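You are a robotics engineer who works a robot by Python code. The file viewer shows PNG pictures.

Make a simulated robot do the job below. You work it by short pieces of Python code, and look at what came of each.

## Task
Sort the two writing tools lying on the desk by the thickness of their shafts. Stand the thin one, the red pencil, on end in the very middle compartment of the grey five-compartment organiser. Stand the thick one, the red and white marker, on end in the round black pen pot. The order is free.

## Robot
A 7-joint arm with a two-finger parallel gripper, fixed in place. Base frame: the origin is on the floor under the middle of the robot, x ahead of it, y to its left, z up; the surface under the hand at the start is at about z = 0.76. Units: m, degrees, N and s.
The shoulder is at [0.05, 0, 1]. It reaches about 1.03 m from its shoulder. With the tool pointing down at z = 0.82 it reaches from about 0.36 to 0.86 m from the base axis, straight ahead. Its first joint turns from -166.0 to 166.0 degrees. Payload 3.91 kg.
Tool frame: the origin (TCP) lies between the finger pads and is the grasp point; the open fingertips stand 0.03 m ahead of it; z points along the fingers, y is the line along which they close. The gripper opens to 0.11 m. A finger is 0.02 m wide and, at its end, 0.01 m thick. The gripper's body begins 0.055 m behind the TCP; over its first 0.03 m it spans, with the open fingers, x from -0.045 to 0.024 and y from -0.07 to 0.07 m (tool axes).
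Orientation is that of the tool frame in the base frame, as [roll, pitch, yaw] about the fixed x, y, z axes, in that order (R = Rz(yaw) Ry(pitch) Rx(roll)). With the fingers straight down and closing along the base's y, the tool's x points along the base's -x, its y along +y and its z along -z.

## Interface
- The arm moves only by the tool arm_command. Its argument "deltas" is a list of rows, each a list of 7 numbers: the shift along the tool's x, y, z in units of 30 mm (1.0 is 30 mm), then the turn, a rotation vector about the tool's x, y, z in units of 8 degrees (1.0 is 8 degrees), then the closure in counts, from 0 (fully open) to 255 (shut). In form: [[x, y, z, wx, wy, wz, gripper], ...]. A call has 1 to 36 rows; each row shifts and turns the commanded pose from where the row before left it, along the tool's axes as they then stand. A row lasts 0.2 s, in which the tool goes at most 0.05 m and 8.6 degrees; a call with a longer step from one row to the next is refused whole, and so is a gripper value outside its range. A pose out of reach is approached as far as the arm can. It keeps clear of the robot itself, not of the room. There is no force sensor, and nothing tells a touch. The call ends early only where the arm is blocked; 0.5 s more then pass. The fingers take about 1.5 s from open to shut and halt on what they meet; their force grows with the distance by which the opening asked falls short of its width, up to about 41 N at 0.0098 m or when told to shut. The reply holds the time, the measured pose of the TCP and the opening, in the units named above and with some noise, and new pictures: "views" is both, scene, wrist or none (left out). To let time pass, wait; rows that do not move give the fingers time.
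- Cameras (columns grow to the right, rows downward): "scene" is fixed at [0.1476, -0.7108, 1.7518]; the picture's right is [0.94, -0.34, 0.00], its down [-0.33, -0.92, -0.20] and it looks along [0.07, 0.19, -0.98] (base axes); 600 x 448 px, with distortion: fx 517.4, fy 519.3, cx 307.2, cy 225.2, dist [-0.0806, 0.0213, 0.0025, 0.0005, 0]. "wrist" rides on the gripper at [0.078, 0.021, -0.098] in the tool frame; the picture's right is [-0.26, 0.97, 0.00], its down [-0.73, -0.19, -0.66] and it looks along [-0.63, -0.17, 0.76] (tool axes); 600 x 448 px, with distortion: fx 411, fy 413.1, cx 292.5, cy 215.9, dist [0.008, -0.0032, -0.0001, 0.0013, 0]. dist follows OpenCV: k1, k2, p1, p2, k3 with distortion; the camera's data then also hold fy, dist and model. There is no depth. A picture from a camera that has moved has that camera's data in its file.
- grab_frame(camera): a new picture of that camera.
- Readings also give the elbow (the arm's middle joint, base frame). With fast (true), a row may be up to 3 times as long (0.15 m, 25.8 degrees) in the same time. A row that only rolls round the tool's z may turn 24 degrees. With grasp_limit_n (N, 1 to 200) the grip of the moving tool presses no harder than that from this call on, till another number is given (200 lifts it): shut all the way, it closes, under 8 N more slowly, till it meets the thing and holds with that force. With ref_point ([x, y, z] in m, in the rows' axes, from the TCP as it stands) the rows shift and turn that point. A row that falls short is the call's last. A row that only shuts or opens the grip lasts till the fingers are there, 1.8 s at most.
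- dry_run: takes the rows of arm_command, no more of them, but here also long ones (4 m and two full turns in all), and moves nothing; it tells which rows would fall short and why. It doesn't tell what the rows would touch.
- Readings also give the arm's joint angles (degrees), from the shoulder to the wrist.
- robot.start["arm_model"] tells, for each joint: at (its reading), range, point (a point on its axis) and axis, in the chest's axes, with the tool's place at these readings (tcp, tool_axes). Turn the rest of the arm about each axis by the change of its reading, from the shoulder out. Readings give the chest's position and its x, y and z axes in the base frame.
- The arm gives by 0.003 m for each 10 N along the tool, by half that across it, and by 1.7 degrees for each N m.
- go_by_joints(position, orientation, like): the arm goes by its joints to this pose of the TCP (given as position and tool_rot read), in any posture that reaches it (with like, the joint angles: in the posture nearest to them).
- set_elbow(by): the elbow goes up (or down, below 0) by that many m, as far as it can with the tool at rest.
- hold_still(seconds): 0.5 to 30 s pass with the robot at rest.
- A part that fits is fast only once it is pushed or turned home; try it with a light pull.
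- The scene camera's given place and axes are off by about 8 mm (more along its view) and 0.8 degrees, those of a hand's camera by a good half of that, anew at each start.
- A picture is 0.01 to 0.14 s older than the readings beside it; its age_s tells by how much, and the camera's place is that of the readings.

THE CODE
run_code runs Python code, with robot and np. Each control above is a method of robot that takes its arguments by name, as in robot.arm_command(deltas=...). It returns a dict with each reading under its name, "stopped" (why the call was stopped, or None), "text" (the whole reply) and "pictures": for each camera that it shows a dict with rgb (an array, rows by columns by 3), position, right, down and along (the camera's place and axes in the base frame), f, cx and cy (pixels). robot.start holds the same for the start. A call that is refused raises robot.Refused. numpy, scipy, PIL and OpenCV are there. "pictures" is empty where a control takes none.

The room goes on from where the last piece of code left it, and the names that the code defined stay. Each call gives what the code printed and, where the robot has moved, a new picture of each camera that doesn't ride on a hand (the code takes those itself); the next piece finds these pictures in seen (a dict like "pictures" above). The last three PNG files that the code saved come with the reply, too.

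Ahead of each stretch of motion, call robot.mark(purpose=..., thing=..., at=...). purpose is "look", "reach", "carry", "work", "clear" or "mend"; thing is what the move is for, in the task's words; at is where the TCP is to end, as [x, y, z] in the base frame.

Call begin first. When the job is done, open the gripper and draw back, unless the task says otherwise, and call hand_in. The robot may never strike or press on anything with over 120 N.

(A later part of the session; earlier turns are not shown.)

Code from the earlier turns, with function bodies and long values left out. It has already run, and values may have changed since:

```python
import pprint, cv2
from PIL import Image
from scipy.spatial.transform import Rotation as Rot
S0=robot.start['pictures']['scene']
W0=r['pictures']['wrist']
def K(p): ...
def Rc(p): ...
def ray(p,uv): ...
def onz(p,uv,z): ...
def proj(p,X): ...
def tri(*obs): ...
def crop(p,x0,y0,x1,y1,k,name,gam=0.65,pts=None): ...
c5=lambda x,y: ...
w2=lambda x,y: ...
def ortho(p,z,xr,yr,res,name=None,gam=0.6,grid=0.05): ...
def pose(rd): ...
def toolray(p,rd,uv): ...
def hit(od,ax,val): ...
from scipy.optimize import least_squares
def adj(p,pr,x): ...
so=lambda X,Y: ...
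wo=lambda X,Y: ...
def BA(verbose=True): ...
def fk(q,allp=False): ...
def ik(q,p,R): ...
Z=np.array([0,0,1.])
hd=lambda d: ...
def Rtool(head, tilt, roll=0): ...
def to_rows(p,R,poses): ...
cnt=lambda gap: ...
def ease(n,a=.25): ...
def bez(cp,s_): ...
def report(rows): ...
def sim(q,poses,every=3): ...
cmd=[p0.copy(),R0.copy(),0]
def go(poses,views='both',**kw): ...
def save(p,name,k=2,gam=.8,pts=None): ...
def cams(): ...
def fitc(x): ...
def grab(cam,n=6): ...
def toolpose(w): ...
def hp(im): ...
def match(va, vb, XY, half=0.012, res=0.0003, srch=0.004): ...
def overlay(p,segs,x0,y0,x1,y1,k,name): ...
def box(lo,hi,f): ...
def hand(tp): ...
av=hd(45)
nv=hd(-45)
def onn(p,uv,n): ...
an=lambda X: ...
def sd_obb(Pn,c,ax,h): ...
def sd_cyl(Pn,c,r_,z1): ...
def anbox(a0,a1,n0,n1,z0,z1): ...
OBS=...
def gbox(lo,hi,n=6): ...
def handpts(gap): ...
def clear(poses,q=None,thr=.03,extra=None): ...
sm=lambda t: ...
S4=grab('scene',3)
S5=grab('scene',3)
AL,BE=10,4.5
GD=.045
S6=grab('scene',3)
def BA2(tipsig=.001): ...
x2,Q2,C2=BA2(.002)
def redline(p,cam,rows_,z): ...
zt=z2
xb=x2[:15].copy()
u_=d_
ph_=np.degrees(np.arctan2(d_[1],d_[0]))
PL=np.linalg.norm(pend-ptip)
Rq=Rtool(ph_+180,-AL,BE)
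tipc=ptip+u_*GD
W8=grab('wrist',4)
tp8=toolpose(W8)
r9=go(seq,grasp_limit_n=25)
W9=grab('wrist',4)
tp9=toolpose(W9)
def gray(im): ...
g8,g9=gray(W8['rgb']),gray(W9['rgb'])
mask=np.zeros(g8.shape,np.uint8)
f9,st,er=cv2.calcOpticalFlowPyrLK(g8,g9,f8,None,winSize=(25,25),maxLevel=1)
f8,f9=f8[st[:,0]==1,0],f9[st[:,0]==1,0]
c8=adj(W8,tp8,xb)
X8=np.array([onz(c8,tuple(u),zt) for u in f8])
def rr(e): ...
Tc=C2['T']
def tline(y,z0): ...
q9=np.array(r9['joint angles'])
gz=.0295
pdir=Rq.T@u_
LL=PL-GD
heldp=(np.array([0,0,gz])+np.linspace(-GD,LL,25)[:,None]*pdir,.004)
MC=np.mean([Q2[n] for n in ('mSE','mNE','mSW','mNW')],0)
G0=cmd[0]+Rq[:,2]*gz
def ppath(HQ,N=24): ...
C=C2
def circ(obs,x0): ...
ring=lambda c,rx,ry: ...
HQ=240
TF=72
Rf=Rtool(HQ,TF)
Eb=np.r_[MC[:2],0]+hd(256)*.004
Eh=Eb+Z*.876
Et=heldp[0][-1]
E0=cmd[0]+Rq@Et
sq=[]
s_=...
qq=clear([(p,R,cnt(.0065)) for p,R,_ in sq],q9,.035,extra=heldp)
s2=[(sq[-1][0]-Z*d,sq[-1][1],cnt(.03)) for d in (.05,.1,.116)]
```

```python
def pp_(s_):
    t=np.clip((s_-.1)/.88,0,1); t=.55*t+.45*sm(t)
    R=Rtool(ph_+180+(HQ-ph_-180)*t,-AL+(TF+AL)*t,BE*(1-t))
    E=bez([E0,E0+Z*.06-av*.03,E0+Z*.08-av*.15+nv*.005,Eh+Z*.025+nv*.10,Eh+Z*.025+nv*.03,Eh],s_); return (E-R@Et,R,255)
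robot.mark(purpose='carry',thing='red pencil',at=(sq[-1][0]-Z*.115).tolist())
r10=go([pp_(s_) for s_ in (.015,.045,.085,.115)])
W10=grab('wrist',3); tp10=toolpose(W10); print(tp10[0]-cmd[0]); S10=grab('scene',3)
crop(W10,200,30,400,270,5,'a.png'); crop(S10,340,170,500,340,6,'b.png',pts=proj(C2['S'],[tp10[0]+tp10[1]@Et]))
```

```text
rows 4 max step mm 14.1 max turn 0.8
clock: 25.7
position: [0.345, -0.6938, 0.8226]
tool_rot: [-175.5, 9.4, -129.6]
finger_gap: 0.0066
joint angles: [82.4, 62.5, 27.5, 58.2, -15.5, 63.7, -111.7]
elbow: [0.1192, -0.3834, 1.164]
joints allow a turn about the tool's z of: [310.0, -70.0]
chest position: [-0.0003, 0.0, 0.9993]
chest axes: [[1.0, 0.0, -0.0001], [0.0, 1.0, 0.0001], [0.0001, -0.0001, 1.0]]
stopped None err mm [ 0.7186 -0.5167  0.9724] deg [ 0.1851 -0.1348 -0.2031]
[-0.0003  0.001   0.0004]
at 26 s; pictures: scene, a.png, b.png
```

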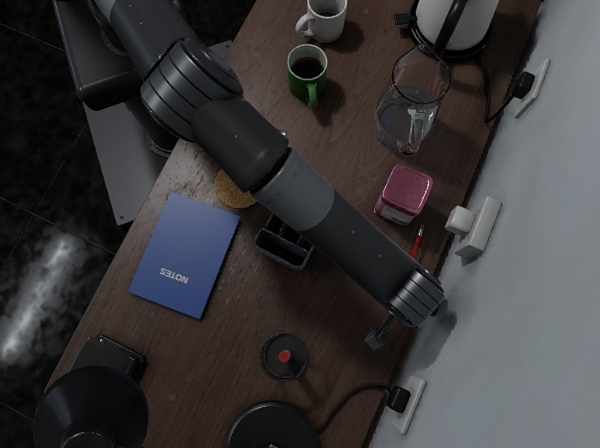

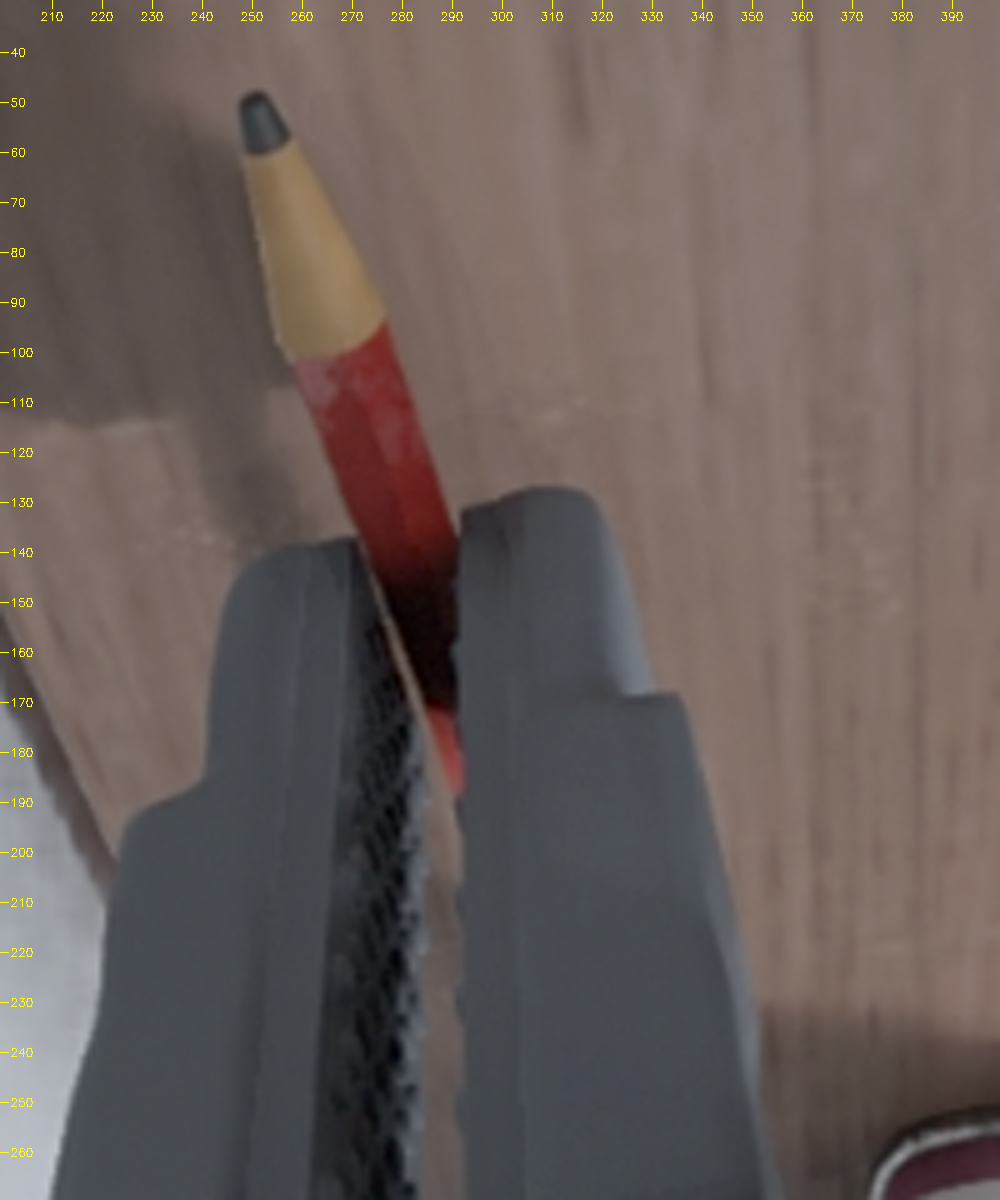

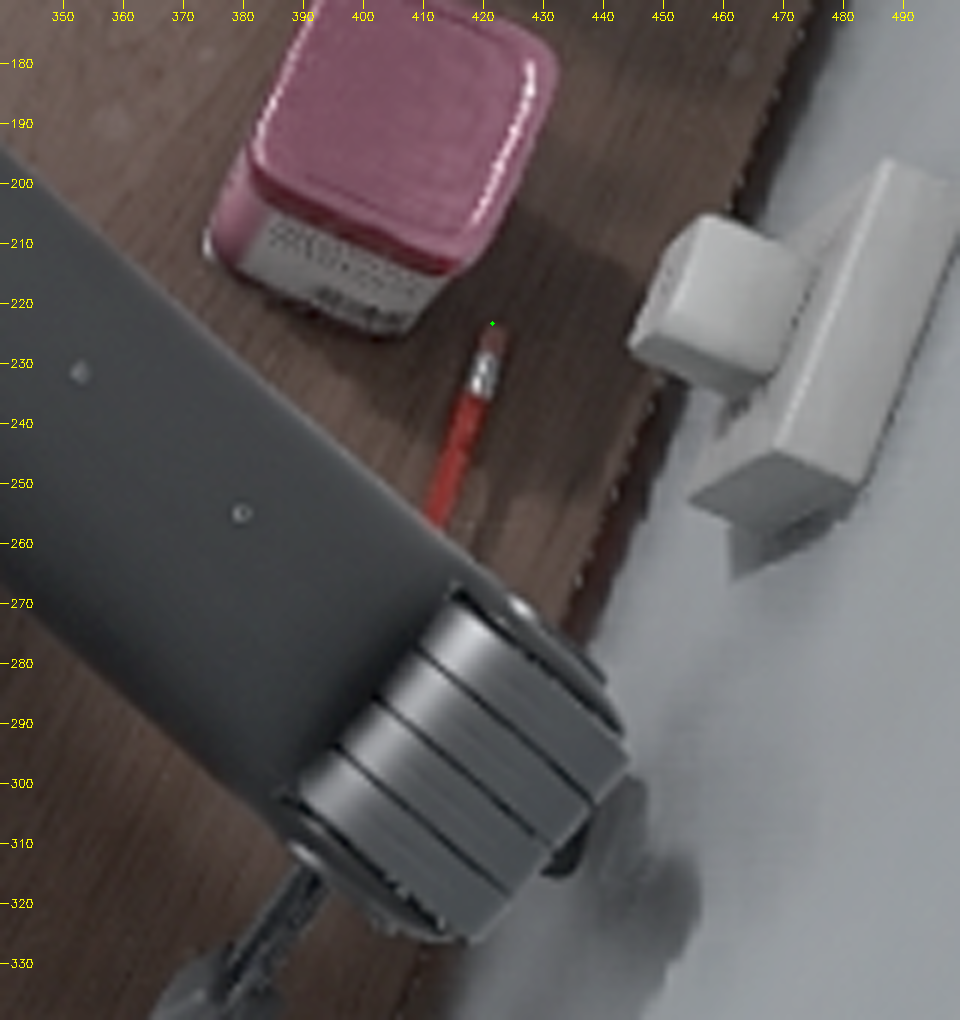

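```python
sq=[pp_(.115+.885*s_) for s_ in ease(19,.17)]
r11=go(sq)
W11=grab('wrist',3); tp11=toolpose(W11); print(tp11[0]-cmd[0]); S11=grab('scene',4)
mid=[Q2[n] for n in ('mSE','mNE','mSW','mNW')]
Eb3=np.r_[Eb[:2],.762]
save(W11,'a.png',pts=proj(adj(W11,tp11,xb),mid+[tp11[0]+tp11[1]@Et])); crop(S11,235,135,375,285,8,'b.png',.5,pts=proj(C2['S'],mid+[tp11[0]+tp11[1]@Et,tp11[0]+tp11[1]@heldp[0][0]]))
```

```text
rows 19 max step mm 25.4 max turn 6.2
clock: 29.7
position: [0.207, -0.5127, 1.0175]
tool_rot: [-179.9, -71.9, -120.4]
finger_gap: 0.0066
joint angles: [47.7, 18.2, -6.4, 127.3, -98.0, 60.3, -35.8]
elbow: [0.1595, -0.126, 1.3874]
joints allow a turn about the tool's z of: [200.0, -130.0]
chest position: [-0.0003, 0.0001, 0.9993]
chest axes: [[1.0, 0.0, 0.0], [0.0, 1.0, 0.0], [0.0, 0.0, 1.0]]
stopped None err mm [0.5155 1.2799 1.8376] deg [ 0.0708 -0.0771 -0.3049]
[ 0.0003 -0.0004 -0.0002]
at 30 s; pictures: scene, a.png, b.png
```

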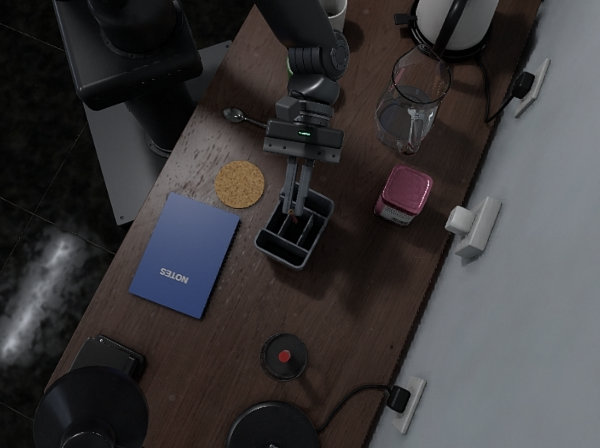

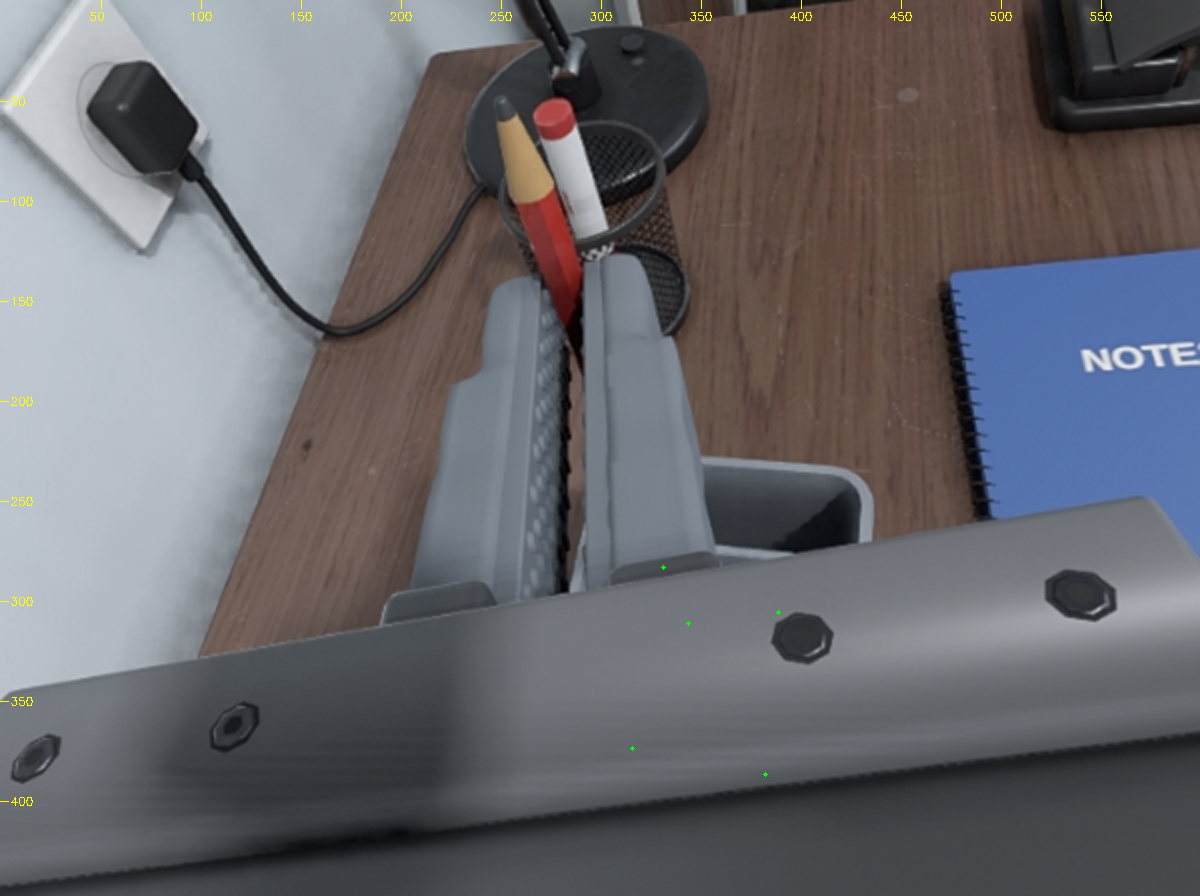

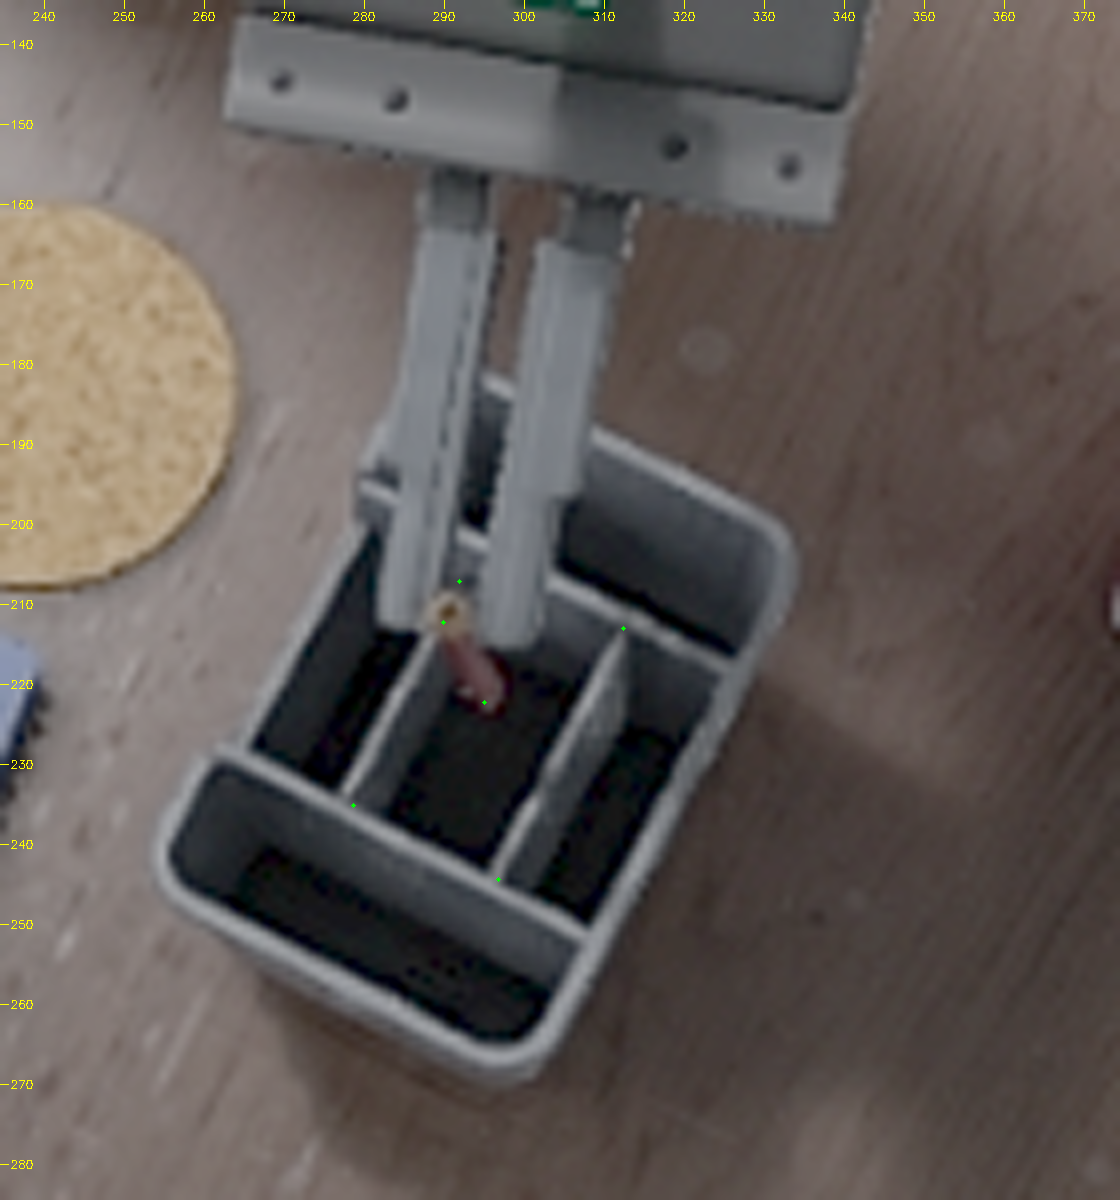

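```python
for z in (.76,.765,.77,.78,.79,.80): print(z,proj(C2['W0'],[np.r_[Q2['mNE'][:2],z]]),proj(C2['S'],[np.r_[Q2['mNE'][:2],z]]),onz(C2['W0'],(280.5,129),z)[:2],onz(C2['S'],(309.5,224),z)[:2])
crop(dict(W0,rgb=np.clip(W0['rgb']*1.0,0,255).astype(np.uint8)),220,70,330,170,10,'a.png',.35,pts=proj(C2['W0'],[np.r_[Q2['mNE'][:2],z] for z in (.76,.78,.80,.82,.84)]))
Sm=dict(S0,rgb=np.mean([S0['rgb'],S4['rgb'],S5['rgb'],S6['rgb']],0).astype(np.uint8))
crop(Sm,250,175,340,275,11,'b.png',.3,pts=proj(C2['S'],[np.r_[Q2[n][:2],z] for n in ('mNE','mNW') for z in (.76,.78,.80,.82)]))
```

```text
0.76 [[280.5209 118.5809]] [[311.6592 223.4457]] [ 0.2539 -0.5159] [ 0.2346 -0.5112]
0.765 [[280.4456 120.3462]] [[311.7023 222.9001]] [ 0.2513 -0.515 ] [ 0.2342 -0.5122]
0.77 [[280.3694 122.136 ]] [[311.7458 222.3493]] [ 0.2487 -0.5142] [ 0.2338 -0.5132]
0.78 [[280.2137 125.7916]] [[311.8342 221.2314]] [ 0.2436 -0.5125] [ 0.2329 -0.5152]
0.79 [[280.0536 129.5521]] [[311.9242 220.0915]] [ 0.2384 -0.5108] [ 0.232  -0.5172]
0.8 [[279.8889 133.422 ]] [[312.0161 218.9289]] [ 0.2332 -0.5092] [ 0.2312 -0.5192]
at 30 s; pictures: a.png, b.png
```

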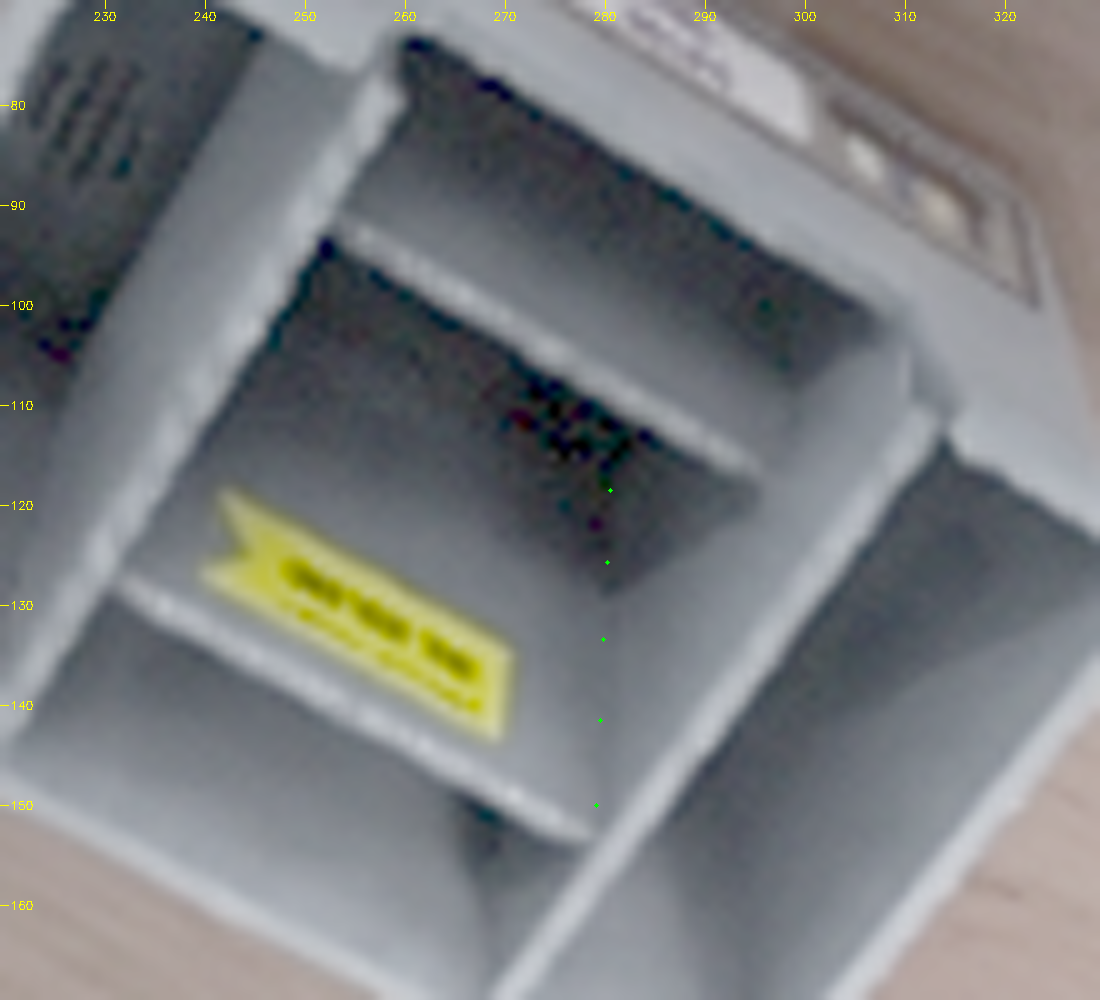

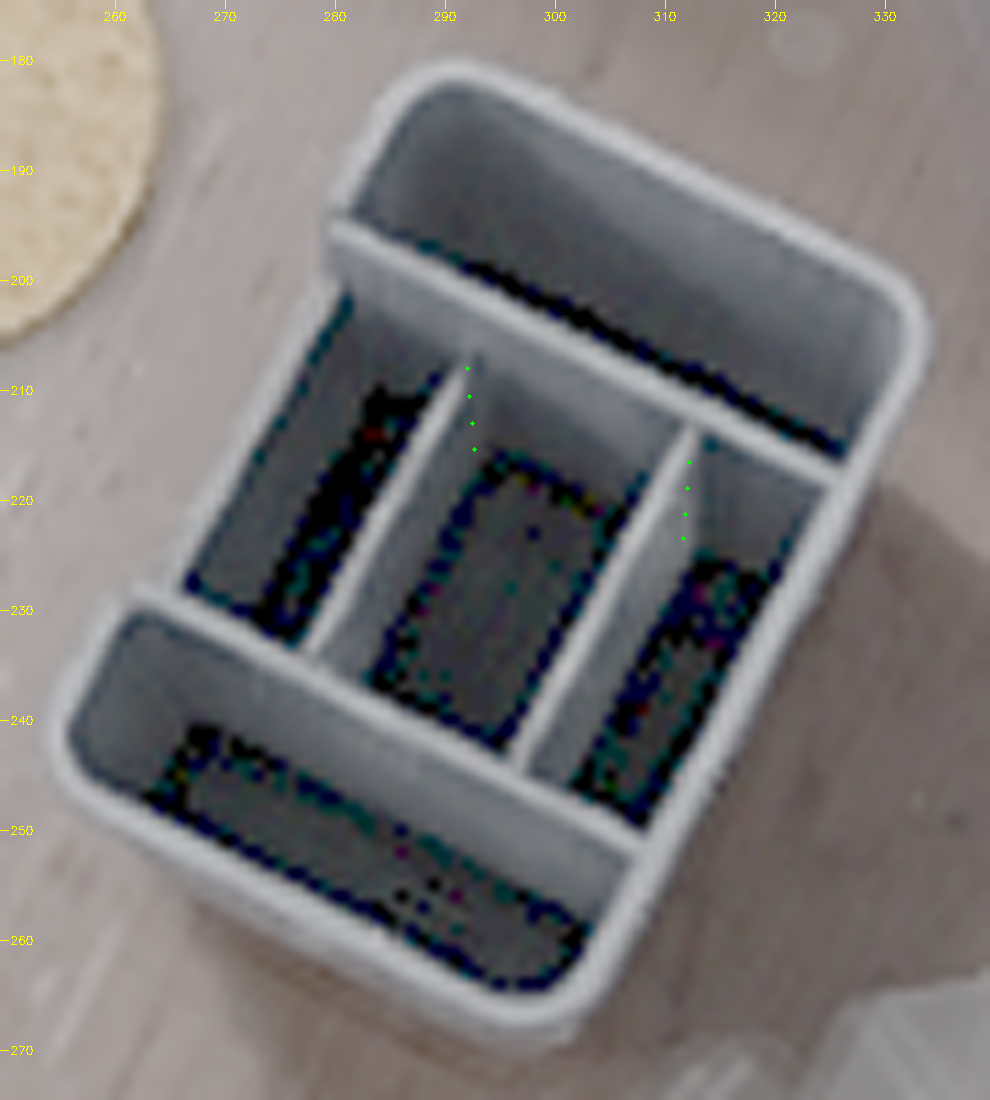

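```python
a=cmd[0].copy(); Rf=cmd[1].copy(); Enow=a+Rf@Et+np.array([.0004,.0004,.0008]); print(Enow)
d=np.r_[Eb[:2],.7615]-Enow
r12=go([(a+d*s_,Rf,255) for s_ in (.08,.25,.45,.65,.81,.92,.975,1.)])
W12=grab('wrist',3); tp12=toolpose(W12); print(tp12[0]-cmd[0], tp12[0]+tp12[1]@Et); S12=grab('scene',4)
save(W12,'a.png'); crop(S12,235,135,375,285,8,'b.png',.5)
```

```text
[ 0.202  -0.522   0.8768]
rows 8 max step mm 23.1 max turn 0.0
clock: 31.5
position: [0.2069, -0.5154, 0.9008]
tool_rot: [-179.6, -72.1, -120.4]
finger_gap: 0.0066
joint angles: [48.4, 33.2, -6.0, 128.0, -105.6, 62.6, -18.1]
elbow: [0.22, -0.1974, 1.3314]
joints allow a turn about the tool's z of: [190.0, -160.0]
chest position: [-0.0003, 0.0001, 0.9993]
chest axes: [[1.0, 0.0, 0.0], [0.0, 1.0, -0.0001], [0.0, 0.0001, 1.0]]
stopped None err mm [ 0.8155 -1.0201  0.4376] deg [-0.1484 -0.0562 -0.0195]
[-0.0002 -0.002   0.0009] [ 0.201  -0.525   0.7616]
at 32 s; pictures: scene, a.png, b.png
```

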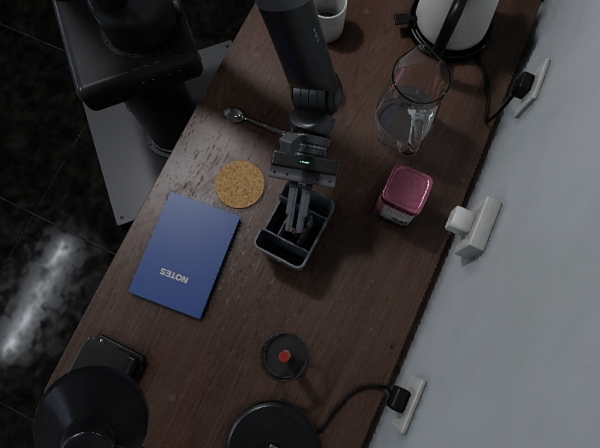

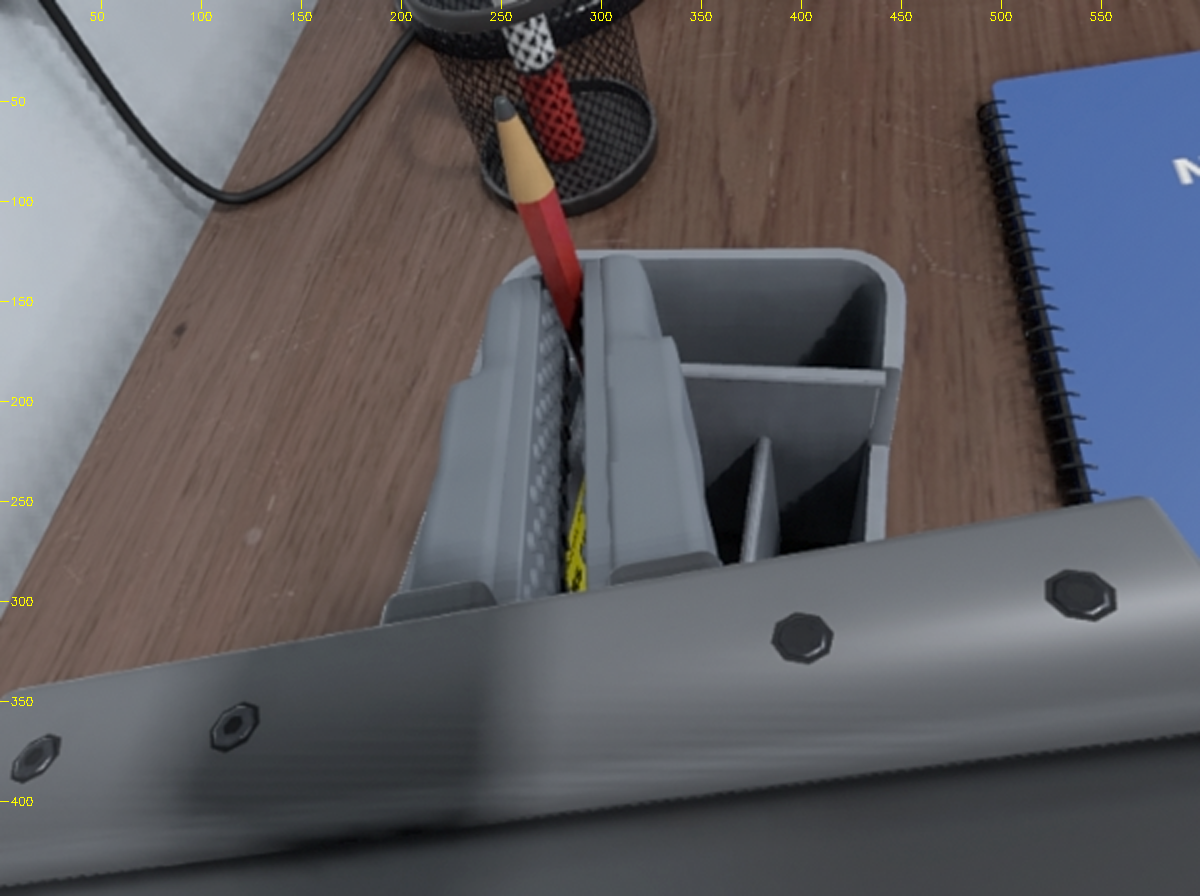

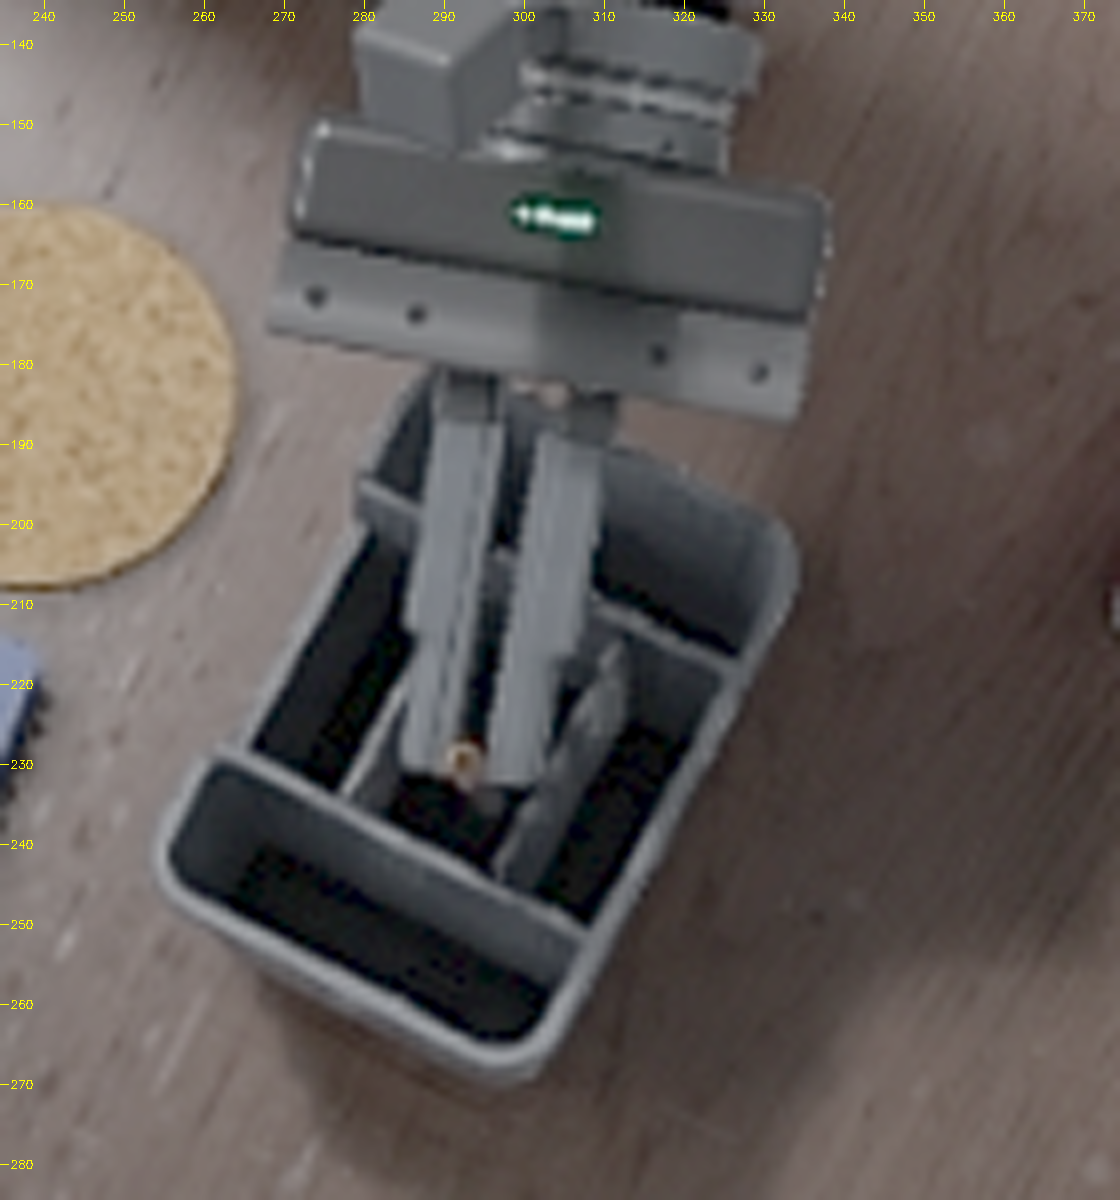

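```python
a=cmd[0].copy(); zb=Rf[:,2]
rel=[(a-Z*.001,Rf,cnt(.018)),(a-Z*.001,Rf,cnt(.03)),(a-Z*.001,Rf,cnt(.03))]
b=a-zb*.05+Z*.13
for s_ in ease(8,.3): rel.append((bez([a,a-zb*.03+Z*.015,b],s_),Rf,cnt(.03+.08*sm((s_-.15)/.7))))
rel.append((b,Rf,0))
clear(rel,np.array(r12['joint angles']),.04)
robot.mark(purpose='clear',thing='red pencil',at=b.tolist())
r13=go(rel)
W13=grab('wrist',3); tp13=toolpose(W13); S13=grab('scene',4)
save(W13,'a.png'); crop(S13,220,150,440,400,5,'b.png',.5)
```

```text
body-org 18@0  finger-org 25@0
rows 12 max step mm 33.0 max turn 0.0
clock: 34.7
position: [0.2303, -0.4722, 1.0465]
tool_rot: [-179.6, -72.1, -120.3]
finger_gap: 0.1099
joint angles: [43.0, 12.9, -4.9, 128.9, -91.9, 64.1, -40.3]
elbow: [0.1454, -0.0929, 1.4011]
joints allow a turn about the tool's z of: [210.0, -130.0]
chest position: [-0.0003, 0.0001, 0.9993]
chest axes: [[1.0, 0.0, 0.0], [0.0, 1.0, 0.0], [0.0, 0.0, 1.0]]
stopped None err mm [0.4391 0.9979 0.6868] deg [-0.1484 -0.0564  0.0805]
at 35 s; pictures: scene, a.png, b.png
```

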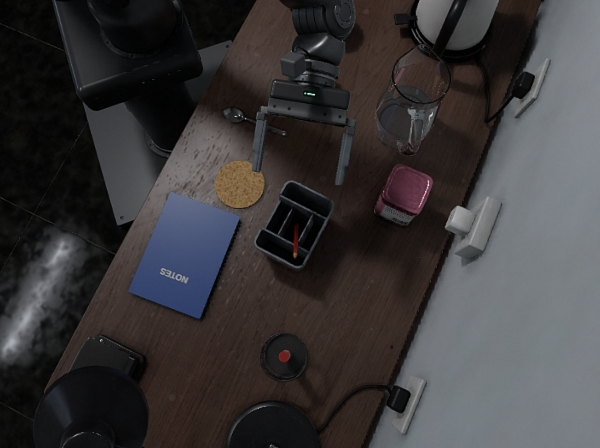

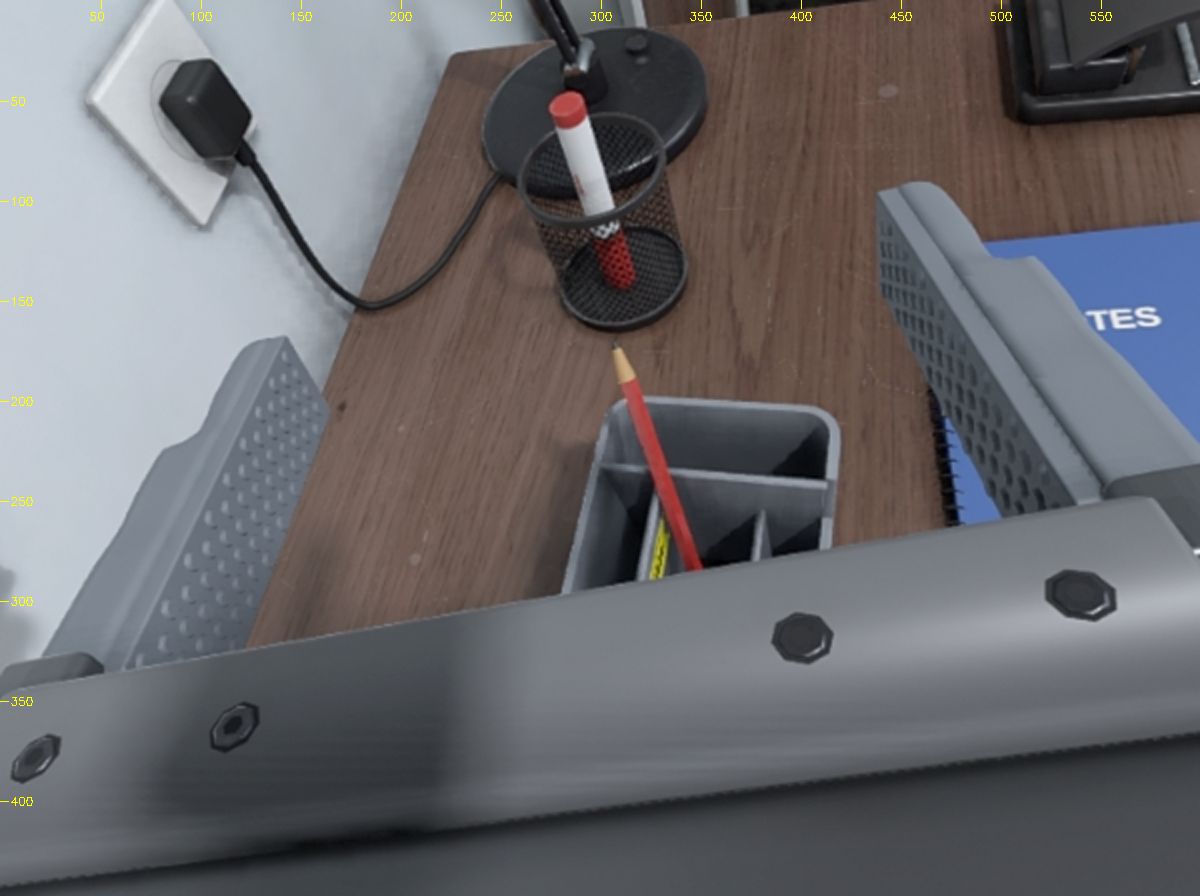

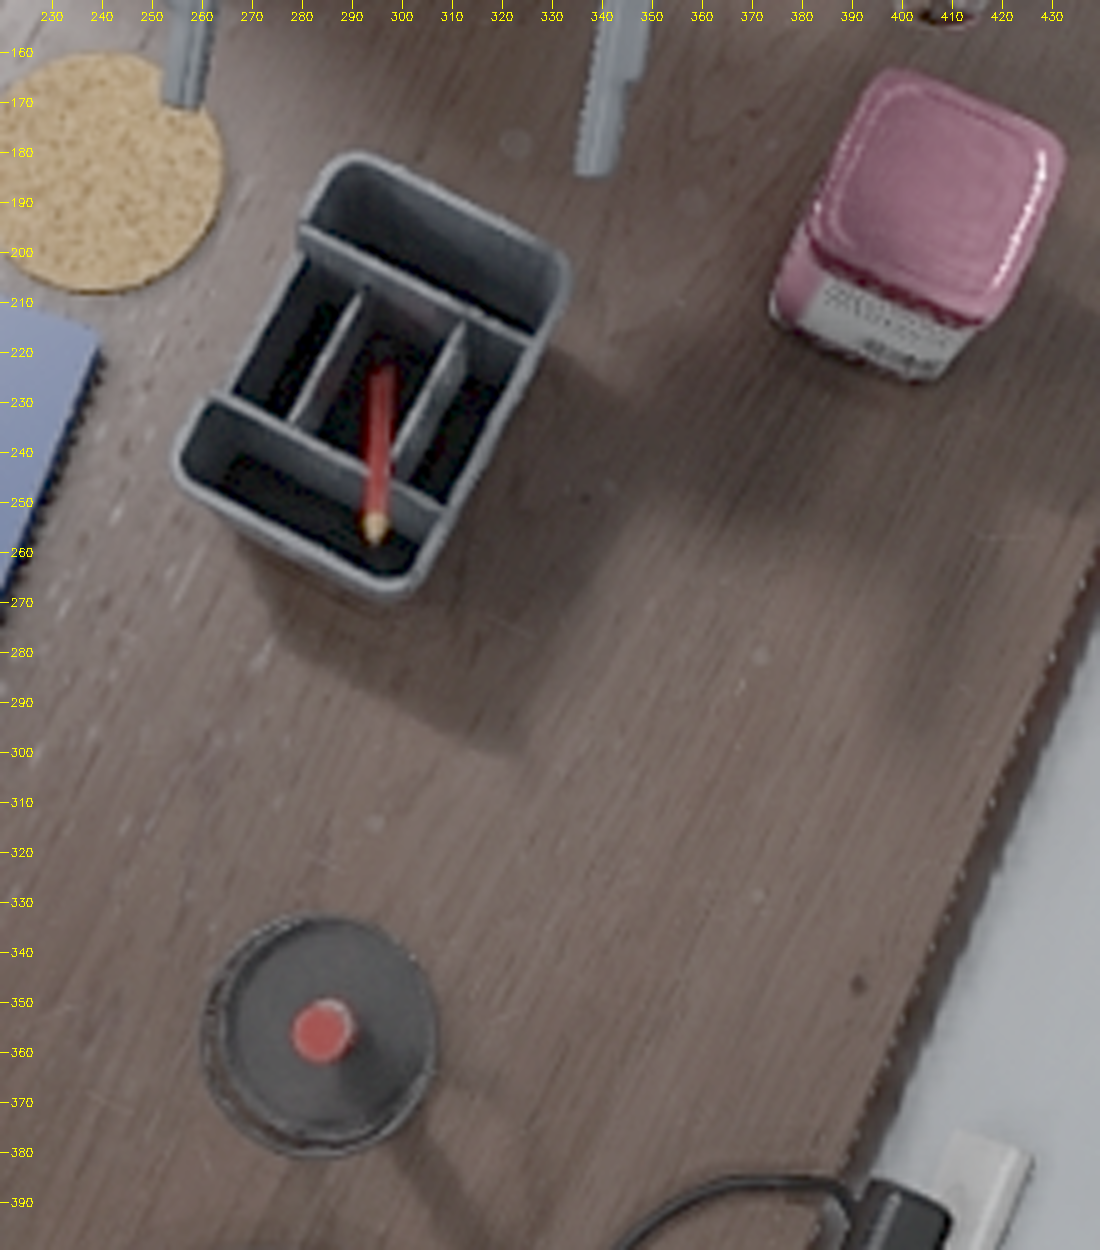

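```python
c13=adj(W13,tp13,xb)
T_,e=tri((C2['S'],(294.4,258.8)),(c13,(307.3,170.5))); print('tip',T_,e)
def plane(cam,u1,u2):
    n=np.cross(ray(cam,u1)[1],ray(cam,u2)[1]); return n/np.linalg.norm(n)
dd=np.cross(plane(C2['S'],(294.4,258.8),(296.2,224)),plane(c13,(307.3,170.5),(347.3,284))); dd/=np.linalg.norm(dd); dd*=-np.sign(dd[2]); print('dir',dd,np.degrees(np.arccos(-dd[2])),'end',T_+dd*PL)
print('tilt from height',np.degrees(np.arccos((T_[2]-.762)/PL)))
Sx=grab('scene',10)
crop(Sx,260,195,330,275,14,'a.png',.35,pts=proj(C2['S'],[T_,T_+dd*PL]))
df=np.abs(Sx['rgb'].astype(int)-S0['rgb'].astype(int)).max(2); Image.fromarray(np.clip(df*4,0,255).astype(np.uint8)).resize((1200,896)).save('b.png')
```

```text
tip [ 0.1777 -0.5862  0.9039] [0.0008, 0.0008]
dir [ 0.1878  0.499  -0.846 ] 32.21942138283044 end [ 0.2109 -0.498   0.7543]
tilt from height 36.638134026921406
at 35 s; pictures: a.png, b.png
```

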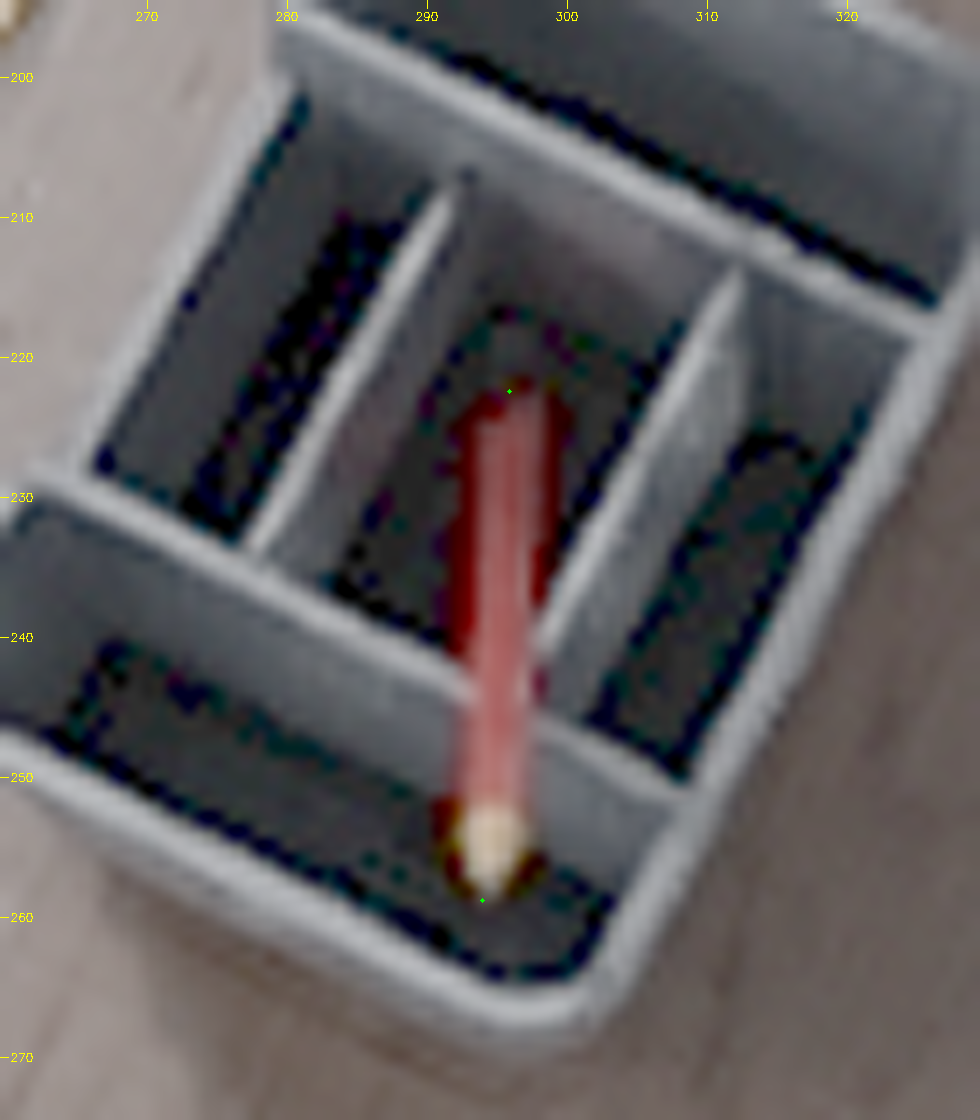

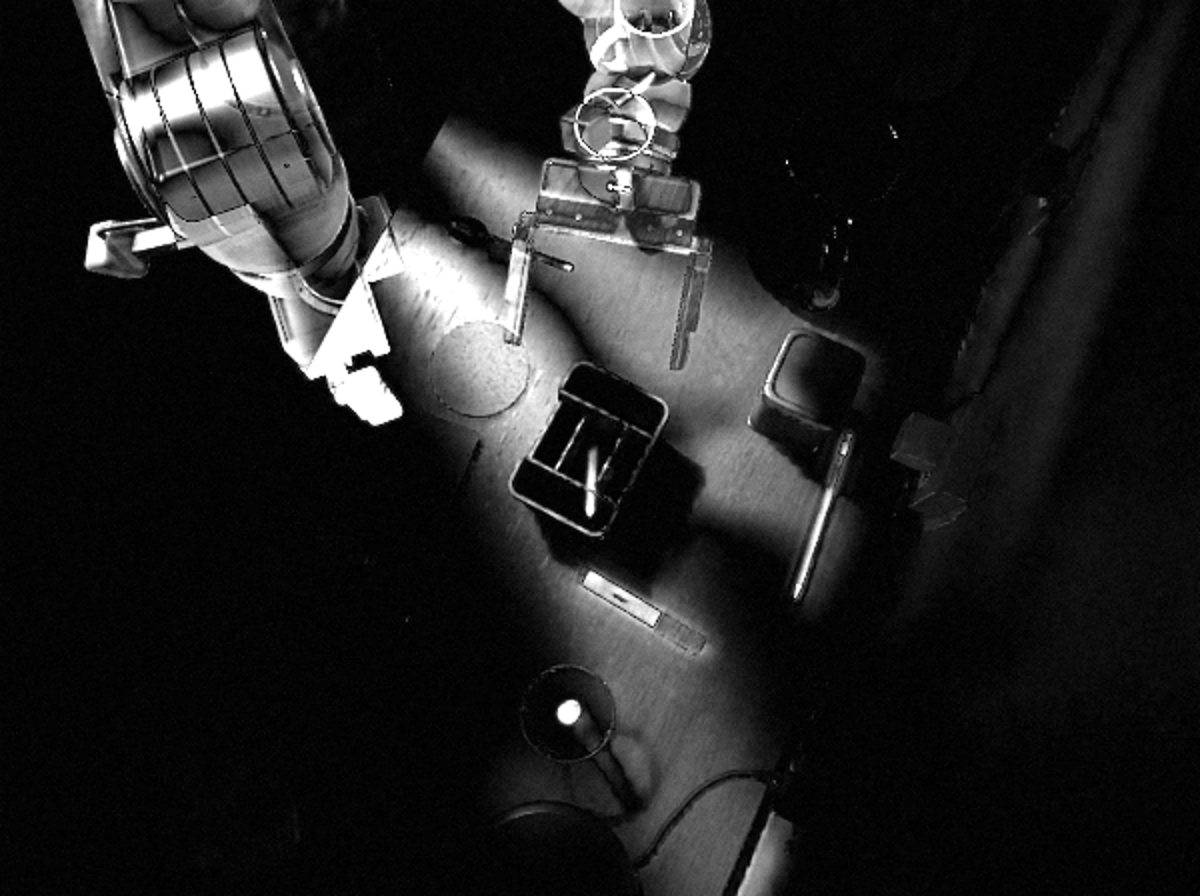

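Request:
hand_in()

```text
Handed in.
```

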